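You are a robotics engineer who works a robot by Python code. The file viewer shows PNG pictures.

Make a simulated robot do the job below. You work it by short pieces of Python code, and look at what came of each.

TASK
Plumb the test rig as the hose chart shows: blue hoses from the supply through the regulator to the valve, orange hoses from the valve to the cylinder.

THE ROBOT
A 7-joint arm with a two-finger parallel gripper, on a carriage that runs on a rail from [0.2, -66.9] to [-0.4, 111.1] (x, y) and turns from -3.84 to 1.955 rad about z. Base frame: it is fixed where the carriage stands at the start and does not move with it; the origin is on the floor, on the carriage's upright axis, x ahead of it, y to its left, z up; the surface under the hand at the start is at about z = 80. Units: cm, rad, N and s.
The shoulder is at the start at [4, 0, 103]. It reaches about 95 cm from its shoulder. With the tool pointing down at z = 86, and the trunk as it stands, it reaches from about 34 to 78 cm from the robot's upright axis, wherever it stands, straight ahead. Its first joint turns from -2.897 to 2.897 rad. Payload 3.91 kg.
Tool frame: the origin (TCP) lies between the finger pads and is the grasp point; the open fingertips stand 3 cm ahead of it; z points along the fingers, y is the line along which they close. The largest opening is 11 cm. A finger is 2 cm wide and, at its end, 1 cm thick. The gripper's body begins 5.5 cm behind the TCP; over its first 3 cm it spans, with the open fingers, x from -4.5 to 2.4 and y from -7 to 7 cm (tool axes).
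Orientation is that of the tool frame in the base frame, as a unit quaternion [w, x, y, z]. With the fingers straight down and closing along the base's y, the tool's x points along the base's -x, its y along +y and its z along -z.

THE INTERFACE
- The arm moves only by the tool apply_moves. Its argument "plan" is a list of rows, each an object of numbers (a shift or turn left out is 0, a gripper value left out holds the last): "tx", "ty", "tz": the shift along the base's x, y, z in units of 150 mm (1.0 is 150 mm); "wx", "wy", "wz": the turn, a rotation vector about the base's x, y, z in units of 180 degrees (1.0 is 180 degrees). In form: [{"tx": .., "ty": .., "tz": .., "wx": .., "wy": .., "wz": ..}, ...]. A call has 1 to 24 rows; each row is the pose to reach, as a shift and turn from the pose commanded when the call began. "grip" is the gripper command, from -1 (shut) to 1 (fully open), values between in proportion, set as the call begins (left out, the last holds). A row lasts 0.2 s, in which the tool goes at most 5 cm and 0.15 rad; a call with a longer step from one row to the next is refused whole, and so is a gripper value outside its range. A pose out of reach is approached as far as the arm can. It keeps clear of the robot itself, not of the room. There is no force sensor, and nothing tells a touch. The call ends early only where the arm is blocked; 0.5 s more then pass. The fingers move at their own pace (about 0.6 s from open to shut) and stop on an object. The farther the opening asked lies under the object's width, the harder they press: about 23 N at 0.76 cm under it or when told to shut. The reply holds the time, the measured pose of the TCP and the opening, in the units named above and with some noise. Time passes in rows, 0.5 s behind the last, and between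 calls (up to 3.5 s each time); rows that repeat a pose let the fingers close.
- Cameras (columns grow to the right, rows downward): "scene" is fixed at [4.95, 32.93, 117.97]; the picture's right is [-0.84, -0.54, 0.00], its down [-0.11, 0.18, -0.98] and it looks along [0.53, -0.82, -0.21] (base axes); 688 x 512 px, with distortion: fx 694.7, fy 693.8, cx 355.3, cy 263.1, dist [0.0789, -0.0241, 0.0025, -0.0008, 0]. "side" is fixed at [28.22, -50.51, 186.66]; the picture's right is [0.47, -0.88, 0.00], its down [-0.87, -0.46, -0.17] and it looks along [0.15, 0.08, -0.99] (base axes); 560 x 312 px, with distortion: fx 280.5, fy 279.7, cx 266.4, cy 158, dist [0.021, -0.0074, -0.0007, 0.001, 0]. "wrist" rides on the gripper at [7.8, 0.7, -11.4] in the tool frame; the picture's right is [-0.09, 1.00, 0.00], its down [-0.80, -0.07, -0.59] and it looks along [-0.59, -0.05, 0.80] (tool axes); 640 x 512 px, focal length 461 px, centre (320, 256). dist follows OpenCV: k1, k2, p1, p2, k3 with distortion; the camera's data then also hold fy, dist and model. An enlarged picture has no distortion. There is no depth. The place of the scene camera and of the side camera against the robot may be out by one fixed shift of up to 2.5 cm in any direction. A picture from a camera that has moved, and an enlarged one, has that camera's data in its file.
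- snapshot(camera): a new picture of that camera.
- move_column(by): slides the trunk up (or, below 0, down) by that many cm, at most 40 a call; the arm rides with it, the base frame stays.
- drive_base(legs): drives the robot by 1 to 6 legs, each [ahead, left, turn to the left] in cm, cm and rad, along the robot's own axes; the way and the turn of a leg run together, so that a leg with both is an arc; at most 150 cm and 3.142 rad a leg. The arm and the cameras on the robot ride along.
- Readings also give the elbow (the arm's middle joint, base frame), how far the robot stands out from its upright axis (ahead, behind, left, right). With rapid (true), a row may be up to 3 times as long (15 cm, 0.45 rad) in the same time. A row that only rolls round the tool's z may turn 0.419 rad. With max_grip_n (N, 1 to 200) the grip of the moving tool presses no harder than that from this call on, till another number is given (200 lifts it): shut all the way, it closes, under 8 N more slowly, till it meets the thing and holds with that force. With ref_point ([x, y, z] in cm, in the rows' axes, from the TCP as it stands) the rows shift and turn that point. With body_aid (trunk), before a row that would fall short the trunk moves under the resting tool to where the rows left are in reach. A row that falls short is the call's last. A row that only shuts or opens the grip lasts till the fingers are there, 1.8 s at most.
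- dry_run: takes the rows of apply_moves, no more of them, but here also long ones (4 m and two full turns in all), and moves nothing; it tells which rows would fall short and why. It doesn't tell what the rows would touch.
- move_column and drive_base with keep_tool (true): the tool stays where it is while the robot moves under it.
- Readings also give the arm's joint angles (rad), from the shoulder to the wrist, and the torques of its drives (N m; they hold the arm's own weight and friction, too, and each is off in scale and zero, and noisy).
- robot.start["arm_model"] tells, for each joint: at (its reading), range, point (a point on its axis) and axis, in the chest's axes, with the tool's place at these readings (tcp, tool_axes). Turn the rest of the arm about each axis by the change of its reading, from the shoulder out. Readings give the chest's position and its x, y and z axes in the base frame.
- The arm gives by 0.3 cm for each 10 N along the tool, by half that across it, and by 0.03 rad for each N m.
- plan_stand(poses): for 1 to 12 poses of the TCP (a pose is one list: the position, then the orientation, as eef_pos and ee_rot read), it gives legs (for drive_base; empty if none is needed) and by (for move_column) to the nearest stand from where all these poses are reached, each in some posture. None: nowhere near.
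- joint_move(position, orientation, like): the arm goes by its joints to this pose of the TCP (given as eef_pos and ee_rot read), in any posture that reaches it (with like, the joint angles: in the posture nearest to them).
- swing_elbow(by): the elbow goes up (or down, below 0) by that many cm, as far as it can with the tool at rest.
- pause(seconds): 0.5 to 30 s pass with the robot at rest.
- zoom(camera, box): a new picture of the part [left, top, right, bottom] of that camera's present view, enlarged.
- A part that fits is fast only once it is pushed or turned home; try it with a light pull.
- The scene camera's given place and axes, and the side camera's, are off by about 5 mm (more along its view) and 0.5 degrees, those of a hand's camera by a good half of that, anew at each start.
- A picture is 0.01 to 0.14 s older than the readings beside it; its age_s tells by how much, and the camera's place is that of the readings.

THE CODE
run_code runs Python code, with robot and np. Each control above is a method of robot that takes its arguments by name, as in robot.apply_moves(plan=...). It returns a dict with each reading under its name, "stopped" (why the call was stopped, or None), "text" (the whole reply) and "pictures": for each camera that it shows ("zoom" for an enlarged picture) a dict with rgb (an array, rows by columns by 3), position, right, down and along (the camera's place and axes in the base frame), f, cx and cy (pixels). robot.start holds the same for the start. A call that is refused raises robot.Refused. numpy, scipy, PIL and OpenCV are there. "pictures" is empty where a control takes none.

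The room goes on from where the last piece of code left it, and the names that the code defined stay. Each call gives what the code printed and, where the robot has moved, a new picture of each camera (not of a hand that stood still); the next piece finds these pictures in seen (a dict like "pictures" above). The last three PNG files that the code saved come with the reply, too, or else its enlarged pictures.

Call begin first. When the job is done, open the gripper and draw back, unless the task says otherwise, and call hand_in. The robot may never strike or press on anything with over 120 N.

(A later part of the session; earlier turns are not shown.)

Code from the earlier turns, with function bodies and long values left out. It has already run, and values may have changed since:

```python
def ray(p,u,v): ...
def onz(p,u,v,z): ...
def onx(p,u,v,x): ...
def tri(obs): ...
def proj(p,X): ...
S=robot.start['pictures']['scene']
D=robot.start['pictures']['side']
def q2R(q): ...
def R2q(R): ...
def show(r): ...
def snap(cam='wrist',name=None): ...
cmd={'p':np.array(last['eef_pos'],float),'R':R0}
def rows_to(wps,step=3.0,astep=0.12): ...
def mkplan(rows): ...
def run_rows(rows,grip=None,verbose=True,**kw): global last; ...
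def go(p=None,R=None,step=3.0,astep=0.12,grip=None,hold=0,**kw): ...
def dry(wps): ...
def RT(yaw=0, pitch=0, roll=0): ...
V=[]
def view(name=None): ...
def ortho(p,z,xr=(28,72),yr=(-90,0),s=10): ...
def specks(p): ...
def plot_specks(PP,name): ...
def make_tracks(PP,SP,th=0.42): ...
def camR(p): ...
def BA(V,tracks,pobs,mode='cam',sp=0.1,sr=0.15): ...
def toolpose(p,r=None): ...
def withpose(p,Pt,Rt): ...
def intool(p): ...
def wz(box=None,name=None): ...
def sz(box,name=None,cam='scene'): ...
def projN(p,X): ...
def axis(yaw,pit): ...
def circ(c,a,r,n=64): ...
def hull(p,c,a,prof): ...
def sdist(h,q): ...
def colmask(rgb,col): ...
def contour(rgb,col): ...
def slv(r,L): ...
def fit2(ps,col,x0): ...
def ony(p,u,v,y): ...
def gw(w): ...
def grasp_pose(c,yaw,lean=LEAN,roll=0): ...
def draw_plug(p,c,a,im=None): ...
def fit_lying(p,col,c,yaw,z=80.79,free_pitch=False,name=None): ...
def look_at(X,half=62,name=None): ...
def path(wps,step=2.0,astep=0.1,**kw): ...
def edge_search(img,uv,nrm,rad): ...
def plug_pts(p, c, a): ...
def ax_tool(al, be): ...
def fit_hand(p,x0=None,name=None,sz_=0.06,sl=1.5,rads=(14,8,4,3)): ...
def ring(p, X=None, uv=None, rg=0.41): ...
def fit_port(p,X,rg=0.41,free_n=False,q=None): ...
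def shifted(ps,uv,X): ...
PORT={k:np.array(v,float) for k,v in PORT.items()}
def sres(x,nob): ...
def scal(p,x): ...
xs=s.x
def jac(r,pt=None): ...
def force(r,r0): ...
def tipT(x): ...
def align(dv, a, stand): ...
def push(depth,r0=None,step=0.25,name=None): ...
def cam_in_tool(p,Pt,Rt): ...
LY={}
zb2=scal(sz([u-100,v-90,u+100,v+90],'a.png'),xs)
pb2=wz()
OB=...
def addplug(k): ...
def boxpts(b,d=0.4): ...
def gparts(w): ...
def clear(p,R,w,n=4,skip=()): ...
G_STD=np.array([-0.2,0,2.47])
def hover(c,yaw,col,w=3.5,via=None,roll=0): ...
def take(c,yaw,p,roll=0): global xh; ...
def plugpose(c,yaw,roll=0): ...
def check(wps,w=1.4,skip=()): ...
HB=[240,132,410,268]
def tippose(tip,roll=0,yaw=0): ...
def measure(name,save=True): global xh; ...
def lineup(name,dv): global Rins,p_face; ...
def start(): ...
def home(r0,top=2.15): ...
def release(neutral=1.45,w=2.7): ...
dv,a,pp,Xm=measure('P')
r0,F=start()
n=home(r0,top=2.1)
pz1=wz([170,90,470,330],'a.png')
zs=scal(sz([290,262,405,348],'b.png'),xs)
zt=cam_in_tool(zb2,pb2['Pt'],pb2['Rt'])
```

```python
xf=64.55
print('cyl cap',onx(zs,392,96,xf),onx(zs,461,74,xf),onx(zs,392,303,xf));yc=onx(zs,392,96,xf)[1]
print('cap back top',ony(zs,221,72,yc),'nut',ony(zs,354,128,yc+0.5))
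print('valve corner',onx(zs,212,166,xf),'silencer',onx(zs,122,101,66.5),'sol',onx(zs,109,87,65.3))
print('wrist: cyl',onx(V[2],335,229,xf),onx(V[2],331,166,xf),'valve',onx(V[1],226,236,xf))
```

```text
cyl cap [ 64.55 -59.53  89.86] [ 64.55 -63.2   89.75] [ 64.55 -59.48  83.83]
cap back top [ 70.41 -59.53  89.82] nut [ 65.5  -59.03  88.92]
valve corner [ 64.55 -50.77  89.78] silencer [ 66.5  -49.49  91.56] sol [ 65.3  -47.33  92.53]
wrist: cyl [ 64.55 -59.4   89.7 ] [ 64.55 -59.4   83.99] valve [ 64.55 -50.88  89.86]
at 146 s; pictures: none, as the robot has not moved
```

```python
OB['cyl']=[64.55,70.5,-80,-59.45,83.8,89.85];OB['nuts']=[65.1,70,-59.5,-58.9,84.3,89.3];OB['valve']=[64.55,68.8,-50.9,-37.2,83,89.85];OB['sil2']=[65.8,67.2,-50.1,-48.6,89,91.7]
def gparts(w):
    h=w/2
    return dict(fL=np.vstack([boxpts([-1,1,h,h+1,0,2.92]),boxpts([-1,1,h,h+1.6,-5.5,0.3])]),fR=np.vstack([boxpts([-1,1,-h-1,-h,0,2.92]),boxpts([-1,1,-h-1.6,-h,-5.5,0.3])]),
      body=boxpts([-2.4,2.4,-5.6,5.6,-10,-5.5]),box=boxpts([-4.5,-2.4,-1.7,1.8,-10,-5.8]),cam=boxpts([6.2,10.7,-1,2.4,-14.1,-10.4]),wrist=boxpts([-4.5,4.5,-4.5,4.5,-25,-10],1))
c,yaw=fit_lying(pz1,'o',*LY['o2f'],z=80.75,name='a.png')
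out=[]
for lean in (0,3,6,9,12):
  for roll in (0,-5,-8,-11,-14):
    for dy in (0,6,12):
      R=RT(yaw+dy,lean,roll);g=np.array([-0.2,0,2.5]);p_=c-R.apply(g)
      low=[x for x in clear(p_,R,2.4,50) if x[2]=='table'][0][0]
      g[2]+=0.03-low;p_=c-R.apply(g)
      cl=[x for x in clear(p_,R,2.4,10) if x[2]!='table'][:2]
      out.append((cl[0][0],lean,roll,dy,round(g[2],2),cl))
for o in sorted(out,reverse=True)[:25]: print(o)
```

```text
plug [ 63.83 -54.72  80.75] yaw,pitch [72.88  0.  ] n 97 rms 0.87
(0.86, 3, -14, 12, np.float64(2.78), [(0.86, 'box', 'valve'), (1.04, 'body', 'nuts')])
(0.75, 0, -14, 12, np.float64(2.72), [(0.75, 'box', 'valve'), (1.47, 'body', 'nuts')])
(0.6, 6, -14, 12, np.float64(2.84), [(0.6, 'body', 'nuts'), (0.97, 'body', 'cyl')])
(0.47, 6, -11, 12, np.float64(2.73), [(0.47, 'body', 'nuts'), (0.64, 'box', 'valve')])
(0.45, 6, -14, 6, np.float64(2.84), [(0.45, 'body', 'nuts'), (0.66, 'body', 'cyl')])
(0.45, 3, -14, 6, np.float64(2.78), [(0.45, 'box', 'valve'), (0.85, 'body', 'nuts')])
(0.37, 3, -11, 12, np.float64(2.67), [(0.37, 'box', 'valve'), (0.9, 'body', 'nuts')])
(0.36, 6, -8, 12, np.float64(2.62), [(0.36, 'body', 'nuts'), (0.48, 'box', 'valve')])
(0.36, 6, -14, 0, np.float64(2.84), [(0.36, 'body', 'nuts'), (0.4, 'body', 'cyl')])
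(0.3, 0, -14, 6, np.float64(2.72), [(0.3, 'box', 'valve'), (1.24, 'body', 'nuts')])
(0.29, 6, -5, 12, np.float64(2.51), [(0.29, 'body', 'nuts'), (0.48, 'box', 'valve')])
(0.28, 0, -11, 12, np.float64(2.61), [(0.28, 'box', 'valve'), (1.32, 'body', 'nuts')])
(0.22, 6, -11, 6, np.float64(2.73), [(0.22, 'body', 'nuts'), (0.51, 'box', 'valve')])
(0.19, 6, 0, 12, np.float64(2.32), [(0.19, 'body', 'nuts'), (0.46, 'box', 'valve')])
(0.15, 9, -14, 12, np.float64(2.9), [(0.15, 'body', 'nuts'), (0.55, 'body', 'cyl')])
(0.11, 9, -14, 6, np.float64(2.9), [(0.11, 'body', 'nuts'), (0.24, 'body', 'cyl')])
(0.08, 6, -11, 0, np.float64(2.73), [(0.08, 'body', 'nuts'), (0.26, 'body', 'cyl')])
(0.07, 3, -5, 6, np.float64(2.45), [(0.07, 'box', 'valve'), (0.28, 'body', 'nuts')])
(0.06, 3, -8, 6, np.float64(2.56), [(0.06, 'box', 'valve'), (0.36, 'body', 'nuts')])
(0.05, 3, 0, 6, np.float64(2.26), [(0.05, 'box', 'valve'), (0.11, 'body', 'nuts')])
(0.05, 3, -8, 0, np.float64(2.56), [(0.05, 'box', 'valve'), (0.07, 'body', 'nuts')])
(0.05, 3, -11, 6, np.float64(2.67), [(0.05, 'box', 'valve'), (0.59, 'body', 'nuts')])
(0.05, 3, -14, 0, np.float64(2.78), [(0.05, 'box', 'valve'), (0.7, 'body', 'nuts')])
(0.04, 9, -11, 12, np.float64(2.79), [(0.04, 'body', 'nuts'), (0.47, 'body', 'cyl')])
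(0.03, 3, -5, 12, np.float64(2.45), [(0.03, 'box', 'valve'), (0.73, 'body', 'nuts')])
at 146 s; pictures: a.png
```

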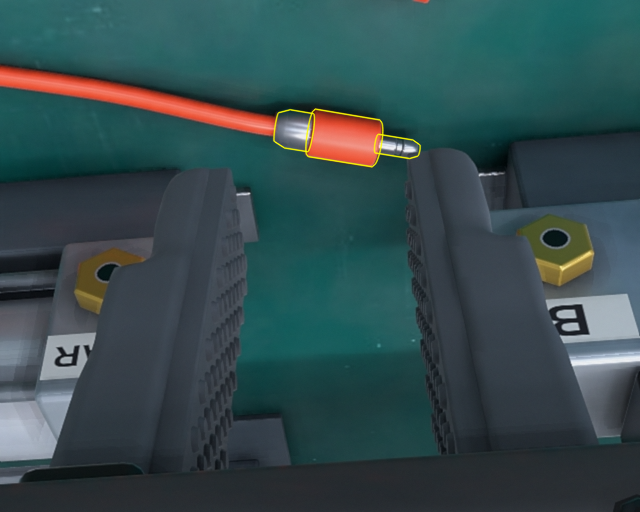

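```python
out=[]
for lean in (0,2,4,6,9):
  for roll in (0,-4,-7,-10):
    for dy in (14,18,22,26):
      for gx in (-0.2,-0.5):
        R=RT(yaw+dy,lean,roll);g=np.array([gx,0,2.5]);p_=c-R.apply(g)
        P=gparts(3.0);low=(R.apply(np.vstack([P['fL'],P['fR']]))+p_)[:,2].min()-80
        g[2]+=0.03-low;g[2]=max(g[2],2.45);p_=c-R.apply(g)
        cl=[x for x in clear(p_,R,3.0,10) if x[2]!='table'][:3]
        out.append((cl[0][0],lean,roll,dy,gx,round(float(g[2]),2),cl))
for o in sorted(out,reverse=True)[:30]: print(o)
```

```text
(1.14, 4, -10, 26, -0.2, 2.71, [(1.14, 'body', 'nuts'), (1.16, 'box', 'valve'), (1.55, 'body', 'cyl')])
(1.13, 2, -10, 26, -0.5, 2.68, [(1.13, 'box', 'valve'), (1.14, 'body', 'nuts'), (1.57, 'body', 'cyl')])
(1.12, 2, -10, 26, -0.2, 2.67, [(1.12, 'box', 'valve'), (1.3, 'body', 'valve'), (1.44, 'body', 'nuts')])
(1.09, 0, -10, 26, -0.5, 2.63, [(1.09, 'box', 'valve'), (1.31, 'body', 'valve'), (1.42, 'body', 'nuts')])
(1.02, 0, -10, 26, -0.2, 2.63, [(1.02, 'body', 'valve'), (1.1, 'box', 'valve'), (1.72, 'body', 'nuts')])
(0.9, 4, -10, 22, -0.2, 2.71, [(0.9, 'box', 'valve'), (1.08, 'body', 'nuts'), (1.55, 'body', 'cyl')])
(0.87, 2, -10, 22, -0.2, 2.67, [(0.87, 'box', 'valve'), (1.39, 'body', 'nuts'), (1.57, 'body', 'valve')])
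(0.87, 2, -10, 22, -0.5, 2.68, [(0.87, 'box', 'valve'), (1.09, 'body', 'nuts'), (1.57, 'body', 'cyl')])
(0.85, 0, -10, 22, -0.2, 2.63, [(0.85, 'box', 'valve'), (1.28, 'body', 'valve'), (1.67, 'body', 'nuts')])
(0.84, 6, -10, 26, -0.2, 2.75, [(0.84, 'body', 'nuts'), (1.22, 'body', 'cyl'), (1.22, 'box', 'valve')])
(0.84, 4, -10, 26, -0.5, 2.73, [(0.84, 'body', 'nuts'), (1.19, 'box', 'valve'), (1.25, 'body', 'cyl')])
(0.84, 0, -10, 22, -0.5, 2.63, [(0.84, 'box', 'valve'), (1.37, 'body', 'nuts'), (1.56, 'fR', 'cfoot')])
(0.79, 4, -10, 22, -0.5, 2.73, [(0.79, 'body', 'nuts'), (0.96, 'box', 'valve'), (1.25, 'body', 'cyl')])
(0.78, 6, -10, 22, -0.2, 2.75, [(0.78, 'body', 'nuts'), (1.0, 'box', 'valve'), (1.22, 'body', 'cyl')])
(0.74, 6, -7, 26, -0.2, 2.62, [(0.74, 'box', 'valve'), (0.82, 'body', 'nuts'), (1.22, 'body', 'cyl')])
(0.73, 4, -10, 18, -0.5, 2.73, [(0.73, 'body', 'nuts'), (0.76, 'box', 'valve'), (1.22, 'body', 'cyl')])
(0.72, 6, -10, 18, -0.2, 2.75, [(0.72, 'body', 'nuts'), (0.79, 'box', 'valve'), (1.2, 'body', 'cyl')])
(0.72, 4, -7, 26, -0.5, 2.6, [(0.72, 'box', 'valve'), (0.84, 'body', 'nuts'), (1.25, 'body', 'cyl')])
(0.67, 4, -7, 26, -0.2, 2.58, [(0.67, 'box', 'valve'), (1.14, 'body', 'nuts'), (1.51, 'body', 'valve')])
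(0.65, 2, -7, 26, -0.2, 2.54, [(0.65, 'box', 'valve'), (1.22, 'body', 'valve'), (1.43, 'body', 'nuts')])
(0.65, 2, -7, 26, -0.5, 2.55, [(0.65, 'box', 'valve'), (1.13, 'body', 'nuts'), (1.52, 'body', 'valve')])
(0.64, 4, -10, 18, -0.2, 2.71, [(0.64, 'box', 'valve'), (1.02, 'body', 'nuts'), (1.52, 'body', 'cyl')])
(0.63, 0, -7, 26, -0.2, 2.5, [(0.63, 'box', 'valve'), (0.94, 'body', 'valve'), (1.72, 'body', 'nuts')])
(0.63, 0, -7, 26, -0.5, 2.5, [(0.63, 'box', 'valve'), (1.24, 'body', 'valve'), (1.42, 'body', 'nuts')])
(0.61, 2, -10, 18, -0.2, 2.67, [(0.61, 'box', 'valve'), (1.31, 'body', 'nuts'), (1.74, 'fR', 'cfoot')])
(0.61, 2, -10, 18, -0.5, 2.68, [(0.61, 'box', 'valve'), (1.01, 'body', 'nuts'), (1.44, 'fR', 'cfoot')])
(0.57, 0, -10, 18, -0.2, 2.63, [(0.57, 'box', 'valve'), (1.56, 'body', 'valve'), (1.6, 'body', 'nuts')])
(0.57, 0, -10, 18, -0.5, 2.63, [(0.57, 'box', 'valve'), (1.3, 'body', 'nuts'), (1.43, 'fR', 'cfoot')])
(0.56, 6, -7, 22, -0.2, 2.62, [(0.56, 'box', 'valve'), (0.78, 'body', 'nuts'), (1.23, 'body', 'cyl')])
(0.56, 6, -10, 14, -0.2, 2.75, [(0.56, 'body', 'nuts'), (0.62, 'box', 'valve'), (1.02, 'body', 'cyl')])
at 146 s; pictures: none, as the robot has not moved
```

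```python
print('chart corners',tri([(scal(S,xs),149,291),(D,267,52)]),tri([(scal(S,xs),333,241),(D,375,107)]))
go([48,-45,100],RT(0,5),step=3.5)
r=robot.drive_base(legs=[[0,-24,0]]);last=r;show(r)
cmd['p']=np.array(r['eef_pos'],float);cmd['R']=q2R(r['ee_rot'])
LEAN=1;G_T=np.array([-0.3,0,2.63]);ROLL=-10
gp,gR=grasp_pose(c,97,LEAN,ROLL);up=-gR.apply([0,0,1])
for h in (12,9,6,4,2.5,1,0): print(h,clear(gp+up*h,gR,3.1,3))
dry([(np.array([55,-58,99.]),RT(50,3,-5)),(gp+up*12,gR),(gp,gR)])
path([(np.array([55,-58,99.]),RT(50,3,-5)),(gp+up*12,gR)],step=3,astep=0.13,grip=gw(3.15))
go(gp+up*6,gR,step=2,hold=1)
p=look_at(c,half=80);c2,yaw2=fit_lying(p,'o',c,yaw,z=80.75,name='a.png')
pw=wz()
```

```text
chart corners (array([ 75.91, -25.55,  94.02]), [0.61, 0.61]) (array([ 75.29, -67.85,  93.9 ]), [0.43, 0.43])
pos [47.67, -45.0, 99.74] err [-0.33  0.   -0.26] rerr(deg) [-0.12 -0.27  0.11] w 2.67 q [0.803, 0.302, 0.497, 1.939, -0.154, 0.853, -0.236]
t 148.9 pos [47.7, -69.67, 99.68] rot [0.046, 0.001, 0.999, 0.001] w 2.67 stopped None
  q [0.803, 0.304, 0.497, 1.937, -0.152, 0.855, -0.237] elbow [15.52, -61.8, 138.29] base [0.23, -52.59, 0.001] chest [0.21, -52.84, 103.1]
12 [(4.28, 'fR', 'cyl'), (4.37, 'fR', 'valve'), (4.4, 'fR', 'nuts')]
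9 [(2.88, 'fR', 'nuts'), (3.16, 'fR', 'valve'), (3.33, 'fR', 'cyl')]
6 [(2.86, 'fR', 'nuts'), (3.04, 'fR', 'valve'), (3.33, 'fR', 'cyl')]
4 [(2.86, 'fR', 'nuts'), (2.97, 'fR', 'valve'), (3.06, 'body', 'sil2')]
2.5 [(2.34, 'body', 'sil2'), (2.46, 'fL', 'table'), (2.47, 'box', 'valve')]
1 [(0.98, 'fL', 'table'), (1.28, 'box', 'valve'), (1.65, 'body', 'nuts')]
0 [(-0.0, 'fL', 'table'), (0.71, 'fR', 'table'), (0.98, 'box', 'valve')]
every row is in reach
pos [61.44, -55.28, 95.18] err [0.07 0.3  0.03] rerr(deg) [ 0.02 -0.31  0.16] w 3.18 q [0.634, 0.679, 0.813, 1.674, -0.59, 0.859, -1.318]
pos [62.42, -55.26, 89.33] err [0.02 0.09 0.09] rerr(deg) [ 0.02 -0.31  0.16] w 3.18 q [0.567, 0.771, 0.731, 1.676, -0.66, 0.761, -1.269]
plug [ 63.91 -54.66  80.75] yaw,pitch [72.76  0.  ] n 249 rms 0.78
at 154 s; pictures: scene, wrist, side, a.png
```

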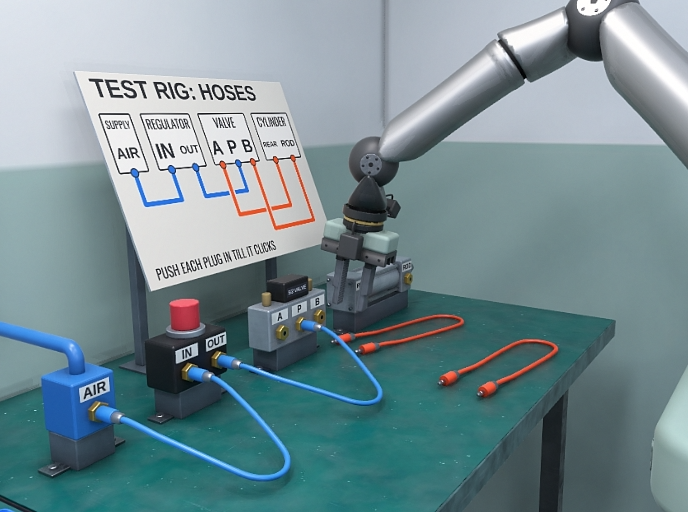

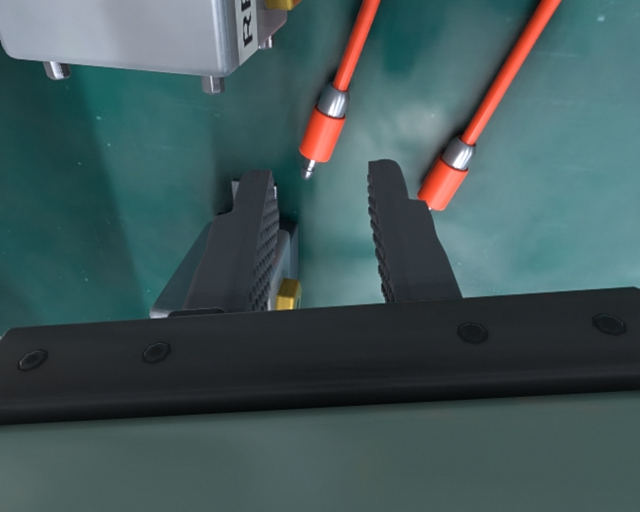

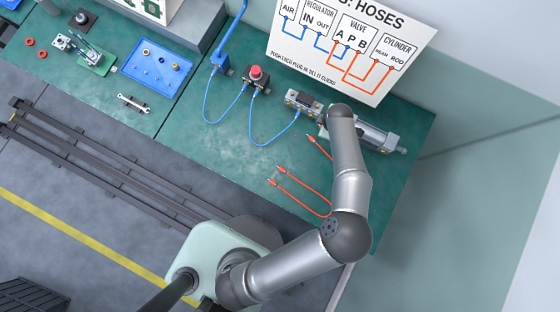

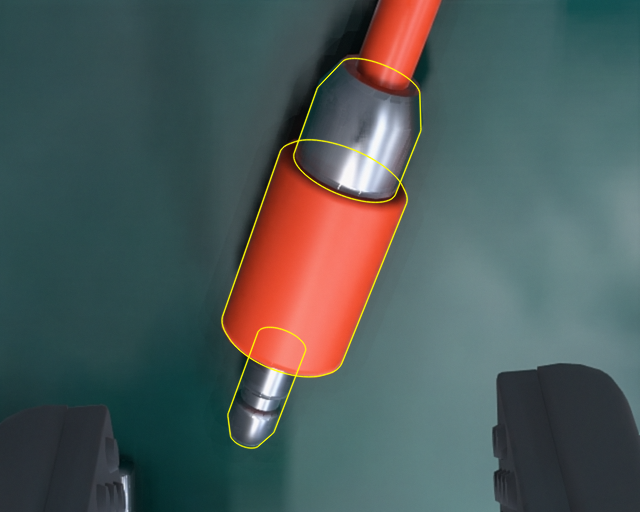

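```python
print('elbow',last['elbow'],'wall foot',onz(D,358,255,0),onz(D,333,305,0))
print('nut tip',onz(pw,212,92,89.2),onz(pw,57,78,89.2))
r=robot.swing_elbow(by=6);last=r;show(r);print(np.array(r['eef_pos'])-cmd['p'])
c=(c+c2)/2
gp,gR=grasp_pose(c,97,LEAN,ROLL)
go(gp+up*2,gR,step=1.5,hold=1)
p=look_at(c,half=80);c2,yaw2=fit_lying(p,'o',c,yaw,z=80.75,name='a.png')
sz([280,235,415,360],'b.png');
```

```text
elbow [29.67, -65.88, 128.4] wall foot [  28.57 -116.07    0.  ] [  -5.52 -114.79    0.  ]
nut tip [ 65.5  -59.18  89.2 ] [ 69.85 -59.14  89.2 ]
t 154.9 pos [62.43, -55.21, 89.31] rot [-0.074, 0.747, -0.659, 0.052] w 3.18 stopped None
  q [0.267, 0.661, 0.288, 1.676, -0.204, 0.66, -1.6] elbow [29.64, -58.7, 130.92] base [0.23, -52.59, 0.001] chest [0.15, -52.78, 102.93]
[0.03 0.14 0.07]
pos [63.26, -55.1, 85.35] err [0.14 0.07 0.05] rerr(deg) [ 0.18 -0.13  0.09] w 3.18 q [0.248, 0.745, 0.269, 1.653, -0.23, 0.602, -1.583]
plug [ 63.88 -54.55  80.75] yaw,pitch [72.93  0.  ] n 285 rms 1.26
at 156 s; pictures: scene, wrist, side, a.png, b.png
```

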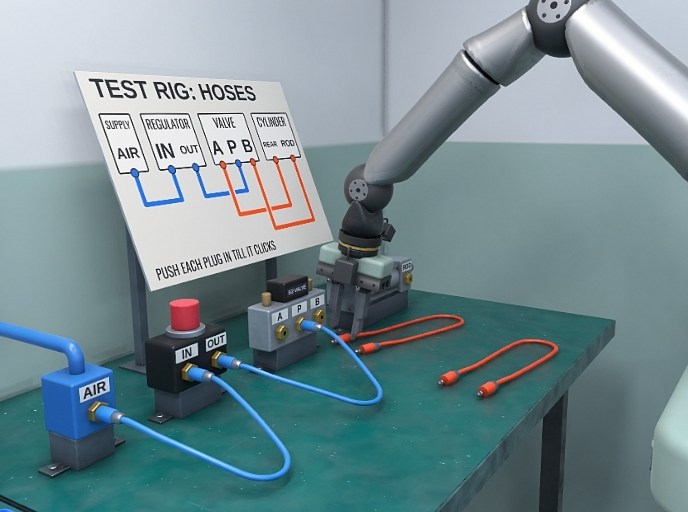

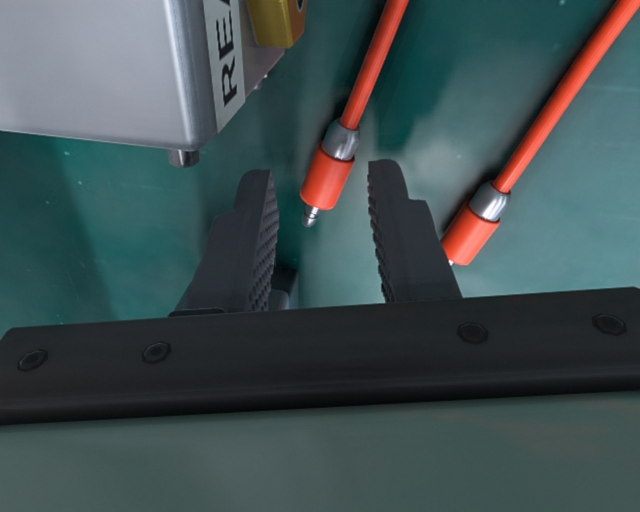

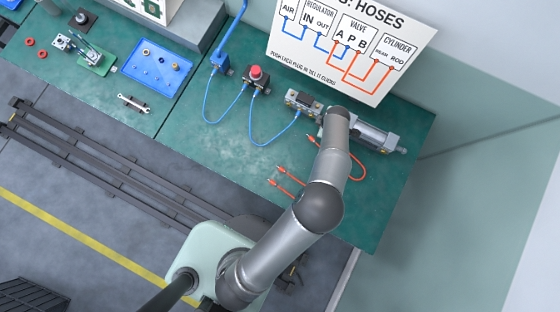

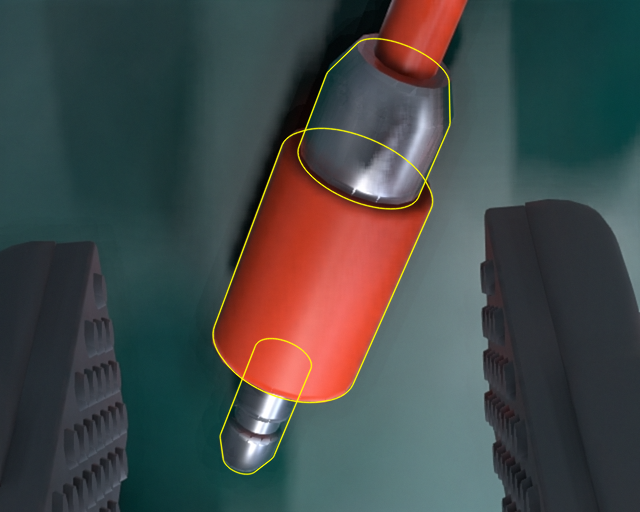

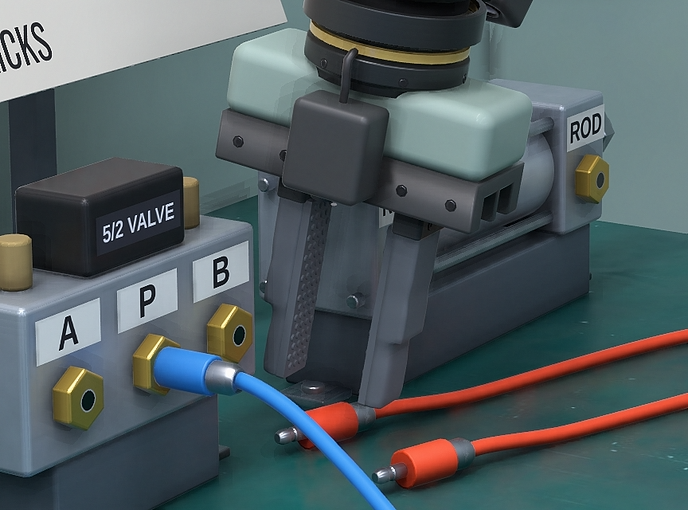

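```python
gp,gR=grasp_pose(c2,97,LEAN,ROLL)
d=gp-p['Pt'];d[2]=(d[2]+(gp-cmd['p'])[2])/2;print('shift',d)
tg=cmd['p']+d;rb=last
go(tg+up*1.0,gR,step=1,verbose=False)
r=go(tg,gR,step=0.5,hold=1);print(force(r,rb))
wz(HB,'b.png')
go(grip=gw(2.0),hold=1)
r=go(grip=-1,hold=3);print(force(r,rb))
xh=fit_hand(wz(HB),x0=np.r_[G_T,LEAN,0],name='a.png',rads=(25,14,8,4,3))
```

```text
shift [ 0.16  0.04 -1.97]
pos [63.31, -55.08, 83.42] err [0.03 0.04 0.09] rerr(deg) [ 0.1  -0.22  0.08] w 3.18 q [0.239, 0.778, 0.258, 1.651, -0.241, 0.569, -1.574]
[ 0.28  0.25 -2.58]
pos [63.43, -55.12, 83.24] err [ 0.15  0.   -0.09] rerr(deg) [ 0.1  -0.22  0.08] w 1.99 q [0.239, 0.78, 0.258, 1.653, -0.241, 0.567, -1.574]
pos [63.42, -55.12, 83.22] err [ 0.14  0.   -0.11] rerr(deg) [ 0.1  -0.22  0.08] w 1.38 q [0.239, 0.78, 0.258, 1.653, -0.241, 0.567, -1.573]
[-0.16 -0.11  0.14]
in hand c [-0.4  -0.    2.58] lean,side [ 0.39 -0.66] tip [-2.9  -0.03  2.6 ] med px 0.5
at 159 s; pictures: scene, wrist, side, b.png, a.png
```

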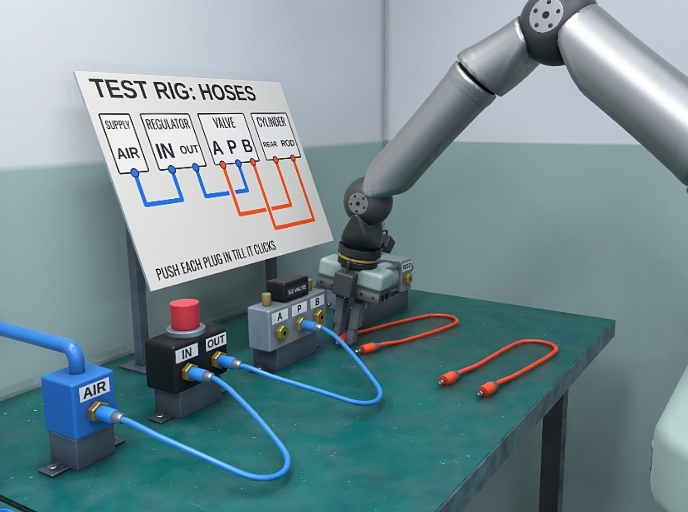

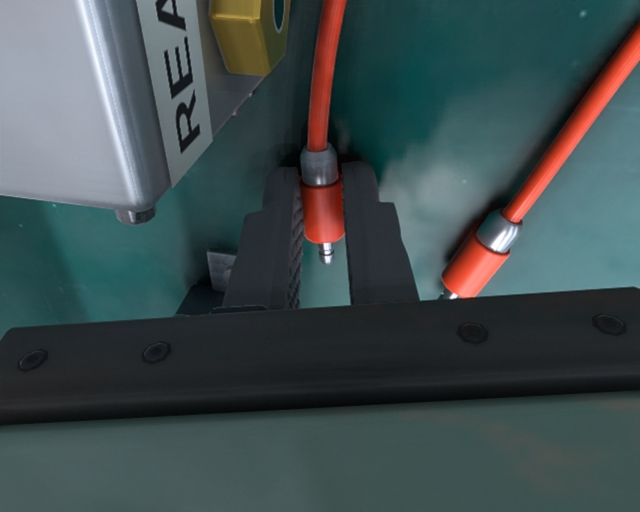

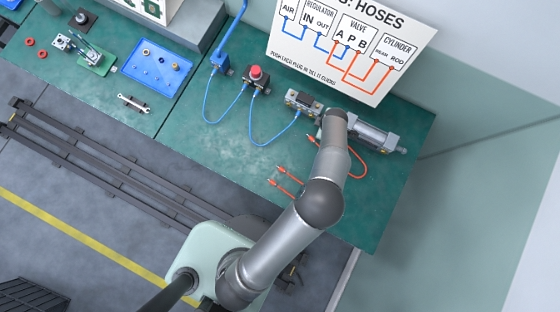

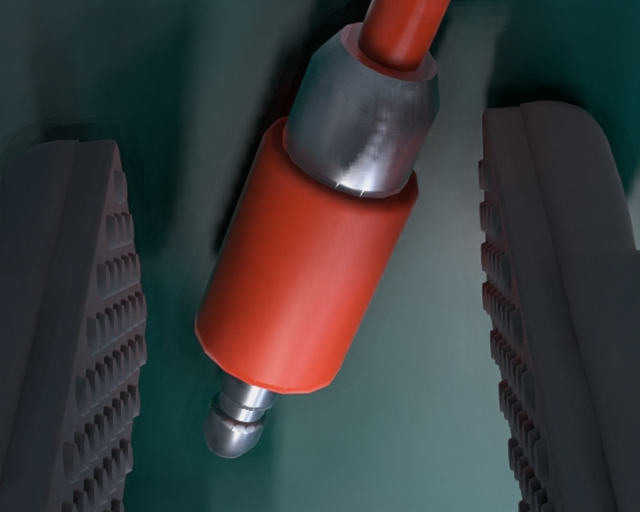

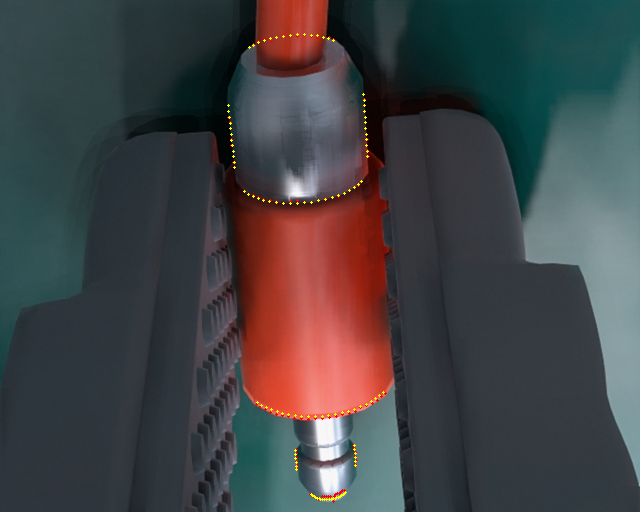

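```python
G_T=xh[:3].copy()
wps=[(cmd['p']+up*2.5,cmd['R']),plugpose([61.3,-55,83.6],90,-10),plugpose([59.8,-56.5,85.5],72,-8),plugpose([59.3,-62,87],45,-5)]
print([x[0] for x in check(wps)]);path(wps,step=1.5,astep=0.09)
xh=fit_hand(wz(HB),xh)
```

```text
min clearance [(2.34, 'body', 'sil2'), (2.5, 'fR', 'hexREAR'), (2.63, 'fR', 'hexREAR')]
[1.37, 2.34, 2.72, 2.87, 3.08, 3.05, 3.18, 3.43, 3.15, 2.82, 2.5, 2.63, 2.82]
pos [58.91, -62.13, 89.58] err [0.09 0.03 0.01] rerr(deg) [-0.14  0.04  0.02] w 1.38 q [0.154, 0.614, 0.0, 1.71, -0.061, 0.735, -0.901]
in hand c [-0.4  -0.    2.56] lean,side [-0.24 -0.23] tip [-2.9  -0.01  2.55] med px 0.5
at 163 s; pictures: scene, wrist, side, 311_zoom.png
```

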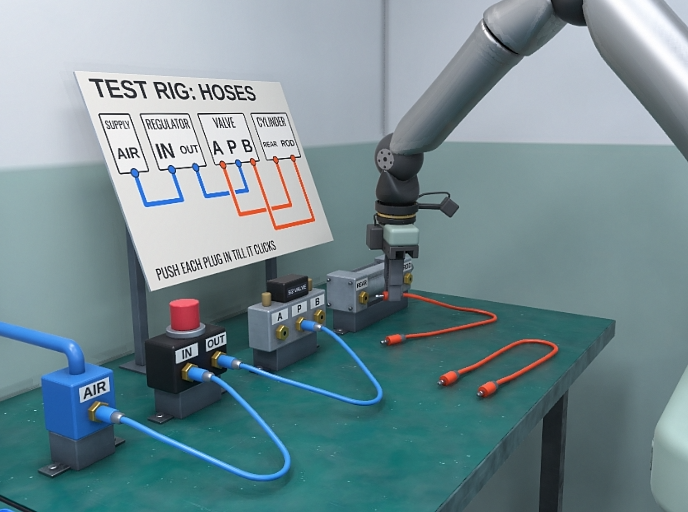

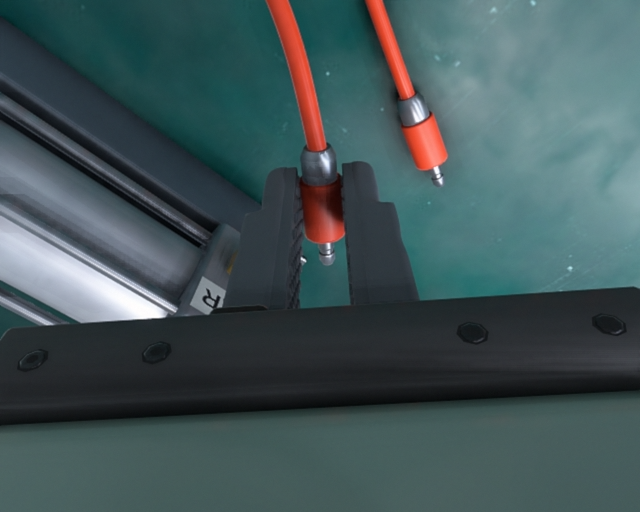

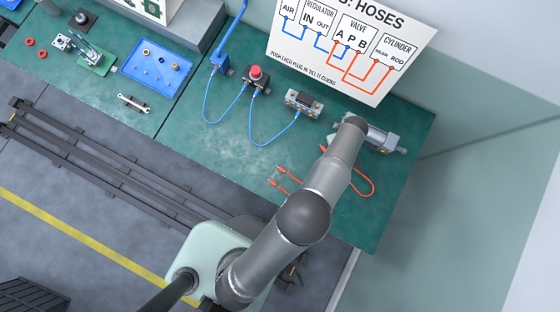

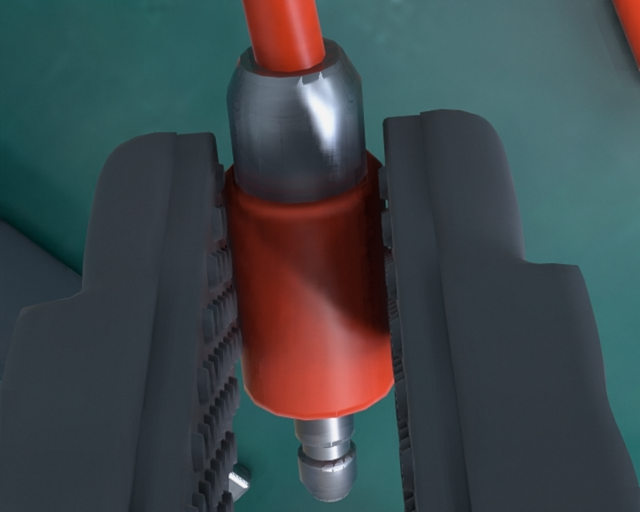

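```python
wps=[plugpose([59,-70,87],20,-2),tippose(PORT['ROD']-[3,0,0])]
check(wps);print(clear(*tippose(PORT['ROD']+[1.45,0,0]),2.7,skip=['hexROD']))
path(wps)
go(*tippose(PORT['ROD']-[1.2,0,0]),step=0.7,hold=1)
dv,a,pp,Xm=measure('ROD')
```

```text
min clearance [(3.63, 'fR', 'cyl'), (3.78, 'fR', 'cyl'), (3.93, 'fR', 'cyl')]
[(1.24, 'fL', 'cyl'), (1.24, 'fR', 'cyl'), (3.14, 'fL', 'cbase'), (3.14, 'fR', 'cbase')]
pos [58.03, -77.62, 88.7] err [ 0.17 -0.03  0.14] rerr(deg) [-0.11 -0.13  0.23] w 1.36 q [0.323, 0.754, -0.161, 1.487, 0.133, 0.913, -0.527]
pos [59.71, -77.48, 88.53] err [ 0.05  0.11 -0.03] rerr(deg) [-0.11 -0.01  0.23] w 1.36 q [0.312, 0.791, -0.159, 1.414, 0.133, 0.949, -0.51]
in hand c [-0.4   0.    2.55] lean,side [-0.33  0.09] tip [-2.9   0.01  2.54] med px 0.5
port size [ 64.03 -77.7   85.91] onz [ 63.95 -77.69  86.  ] onx [ 63.75 -77.68  86.24] e 0.0055
tip [ 62.7  -77.44  86.  ] port-tip [ 1.24 -0.26  0.01] axis yaw,pitch [0.31 0.12]
face by cmd [ 60.9  -77.85  88.57] by world [ 60.86 -77.61  88.55]
at 166 s; pictures: scene, wrist, side, a.png, b.png
```

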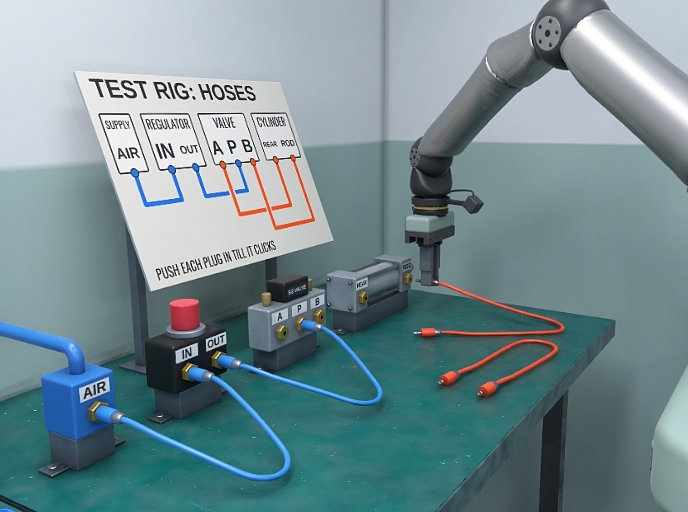

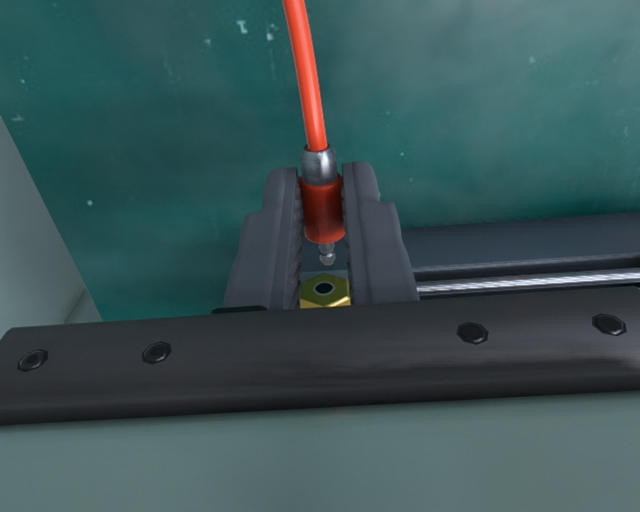

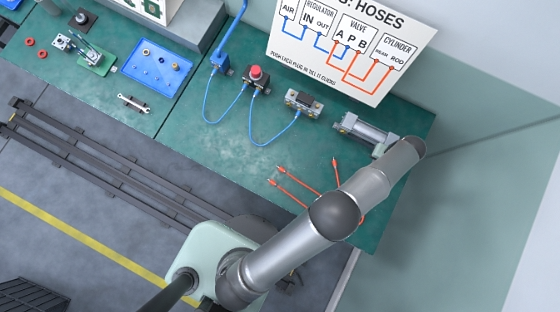

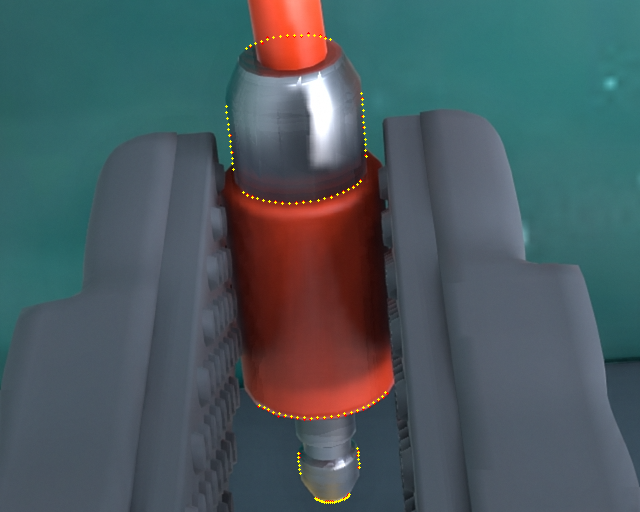

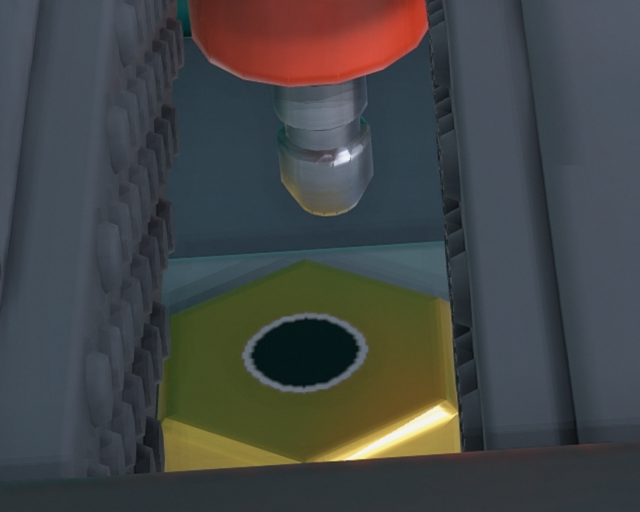

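```python
PORT['ROD']=np.array([63.92,-77.68,86.])
lineup('ROD',dv)
r0,F=start()
```

```text
in hand c [-0.39  0.    2.55] lean,side [-0.32  0.1 ] tip [-2.89  0.01  2.53] med px 0.5
port size [ 64.05 -77.69  85.94] onz [ 64.   -77.69  86.  ] onx [ 63.92 -77.69  86.1 ] e 0.0054
tip [ 62.91 -77.73  86.06] port-tip [ 1.1   0.04 -0.07] axis yaw,pitch [0.38 0.1 ]
face by cmd [ 60.9  -77.8   88.51] by world [ 61.04 -77.69  88.55]
in hand c [-0.39  0.    2.54] lean,side [-0.28  0.1 ] tip [-2.89  0.01  2.53] med px 0.5
port size [ 63.97 -77.74  86.  ] onz [ 63.96 -77.74  86.  ] onx [ 63.92 -77.74  86.05] e 0.0054
tip [ 62.97 -77.83  86.13] port-tip [ 0.98  0.09 -0.12] axis yaw,pitch [0.37 0.08]
face by cmd [ 60.93 -77.73  88.42] by world [ 61.04 -77.69  88.54]
faces [[ 60.9  -77.85  88.57]
 [ 60.9  -77.8   88.51]
 [ 60.93 -77.73  88.42]] -> [ 60.91 -77.78  88.48]
depth cmd -0.3 meas [-0.16  0.14  0.03] F None w 1.36 [0.6, -24.1, -1.19, -7.26, -0.03, 0.01, 0.01]
depth cmd 0.15 meas [ 0.14  0.13 -0.03] F [ 0.54 -0.15 -1.05] w 1.36 [0.37, -23.39, -1.31, -7.43, -0.03, -0.02, -0.04]
depth cmd 0.55 meas [0.43 0.01 0.15] F [ 2.61  0.19 -2.72] w 1.36 [-0.08, -22.74, -0.3, -7.51, 0.2, -0.44, -0.03]
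at 169 s; pictures: scene, wrist, side, a.png, b.png
```

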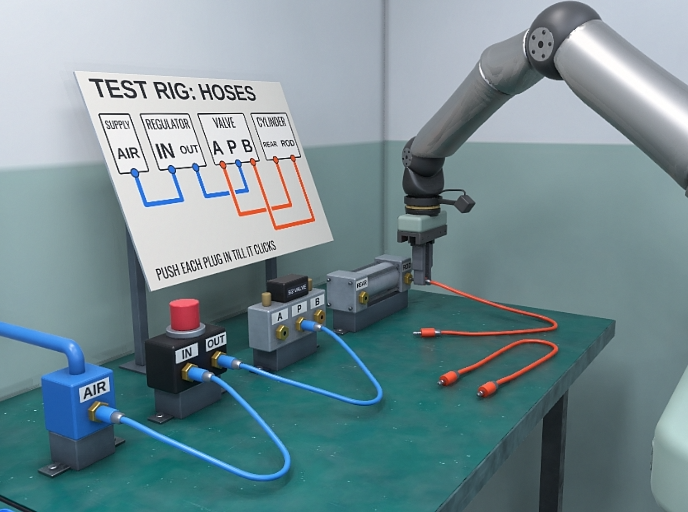

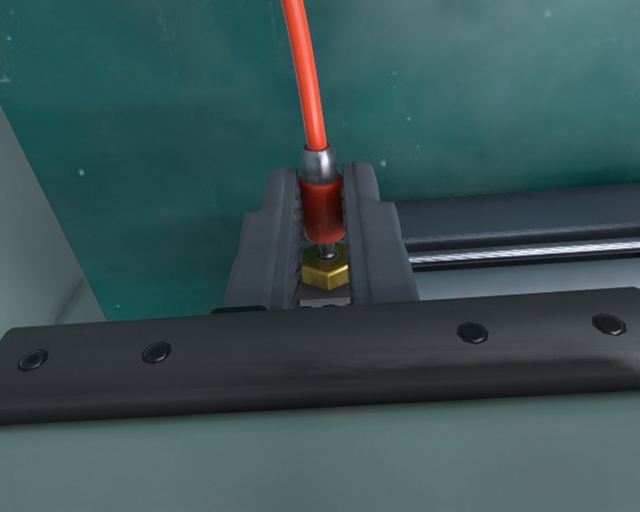

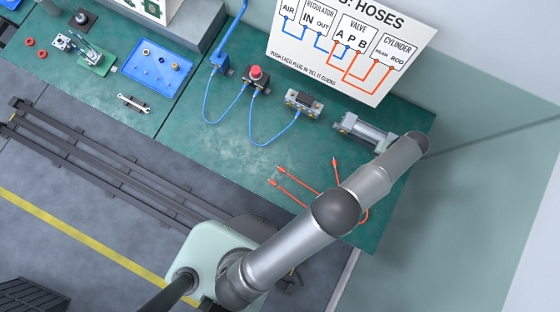

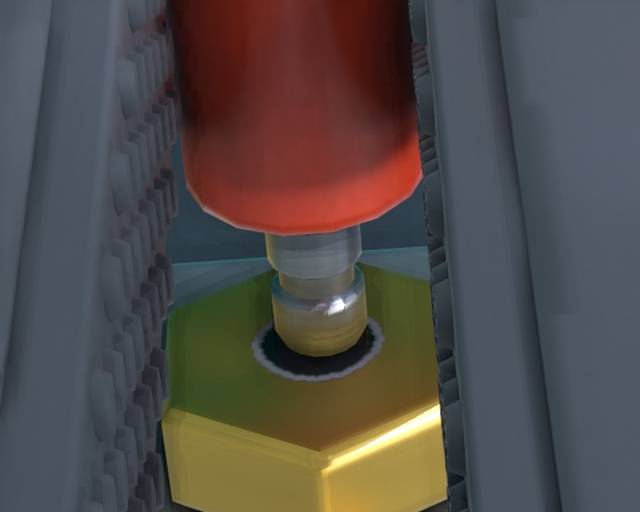

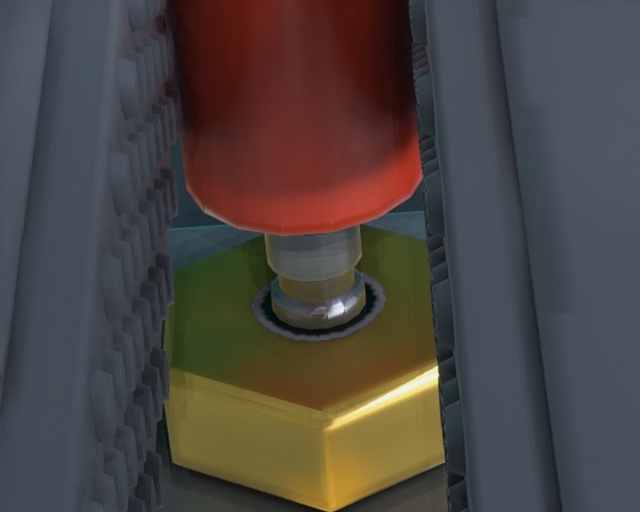

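```python
n=home(r0,top=2.15)
```

```text
depth cmd 1.0 meas [ 0.9  -0.04  0.11] F [ 4.04 -0.52 -1.24] w 1.36 [-0.16, -23.88, -0.62, -8.68, 0.23, -0.79, 0.01]
depth cmd 1.4 meas [ 1.17 -0.04  0.03] F [ 9.44 -0.78 -2.53] w 1.36 [-1.23, -23.78, 0.49, -10.68, 0.7, -1.8, -0.05]
depth cmd 1.75 meas [1.49 0.02 0.17] F [10.45 -1.13 -1.29] w 1.36 [-1.38, -24.81, 0.35, -11.31, 0.72, -2.1, 0.07]
depth cmd 2.15 meas [1.53 0.05 0.07] F [16.4  -3.1  -2.17] w 1.39 [-1.68, -25.35, 0.69, -13.4, 0.88, -3.55, 0.01]
depth cmd 1.5 meas [1.5  0.06 0.04] F [ 1.7  -1.2   0.13] w 1.36 [1.1, -24.59, -1.33, -7.96, 0.02, -0.5, -0.08]
neutral 1.4391877392433727
depth cmd 1.08 meas [1.56 0.15 0.01] F [-8.11  0.48 -1.09] w 1.36 [2.72, -22.09, -2.19, -3.79, -0.64, 1.72, -0.07]
at 174 s; pictures: scene, wrist, side, a.png, b.png
```

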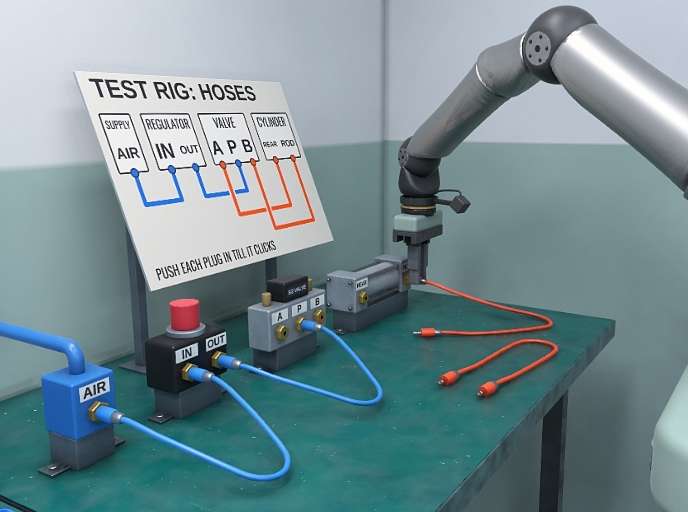

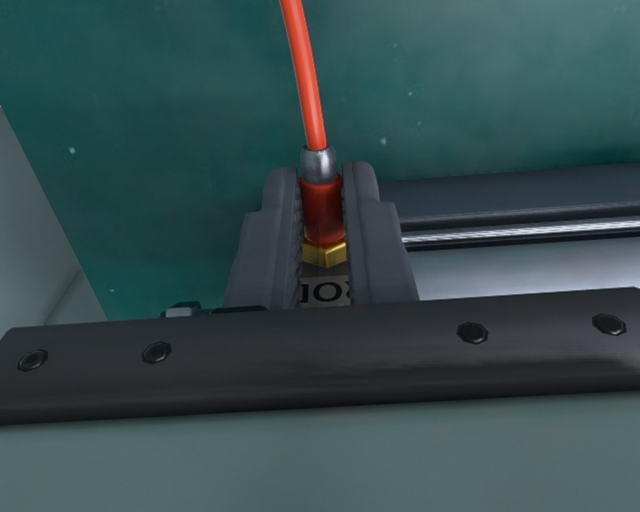

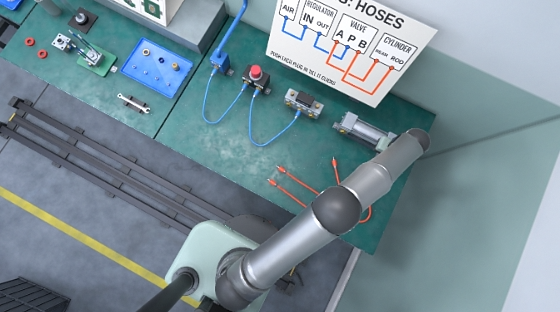

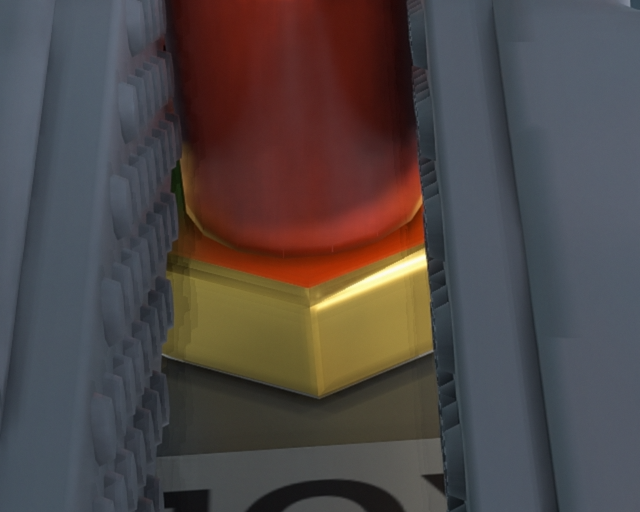

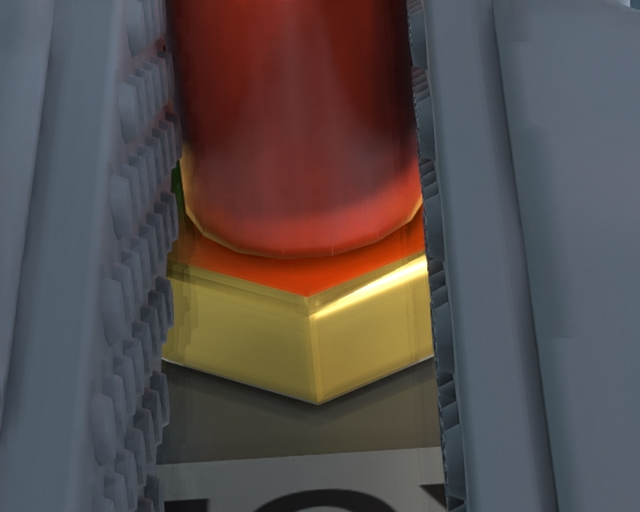

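```python
release(n+0.03);addplug('ROD')
sz([350,240,465,326],'c.png')
zs=scal(sz([372,290,487,376]),xs)
Sc=scal(S,xs);c0=onz(Sc,428,332,80.75);t0=onz(Sc,414,332,80.75);print(c0,np.degrees(np.arctan2(*(t0-c0)[1::-1])))
c,yaw=fit_lying(zs,'o',c0,np.degrees(np.arctan2(*(t0-c0)[1::-1])),z=80.75,name='b.png')
LEAN=10;G_T=G_STD.copy()
c,yaw,p=hover(c,yaw,'o',w=3.2,via=[(np.array([54,-72,95.5]),RT(15,6))])
```

```text
pos [57.45, -77.73, 95.76] err [0.07 0.05 0.28] rerr(deg) [-0.34 -0.01  0.34] w 2.67 q [0.304, 0.653, -0.199, 1.456, 0.133, 1.047, -0.538]
[ 53.89 -65.29  80.75] 32.30243669143541
plug [ 53.71 -64.85  80.75] yaw,pitch [34.29 -0.01] n 118 rms 1.08
9 [(8.66, 'fR', 'cyl'), (9.08, 'fR', 'hexREAR'), (9.1, 'fL', 'table')]
6 [(6.1, 'fL', 'table'), (6.1, 'fR', 'table'), (8.66, 'fR', 'cyl')]
4 [(4.1, 'fL', 'table'), (4.1, 'fR', 'table'), (7.71, 'body', 'cyl')]
2.5 [(2.6, 'fL', 'table'), (2.6, 'fR', 'table'), (7.23, 'body', 'cyl')]
0 [(0.1, 'fL', 'table'), (0.1, 'fR', 'table'), (7.04, 'body', 'cyl')]
pos [53.47, -65.13, 92.11] err [ 0.28  0.07 -0.04] rerr(deg) [-0.1  -0.01  0.28] w 3.15 q [0.339, 0.466, 0.049, 1.897, 0.183, 0.679, -1.037]
pos [53.25, -65.07, 85.71] err [0.06 0.13 0.06] rerr(deg) [0.02 0.04 0.04] w 3.15 q [0.354, 0.585, 0.068, 1.925, 0.199, 0.532, -1.068]
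plug [ 53.67 -64.74  80.75] yaw,pitch [37.45 -0.  ] n 299 rms 0.89
at 180 s; pictures: scene, wrist, side, c.png, b.png, a.png
```

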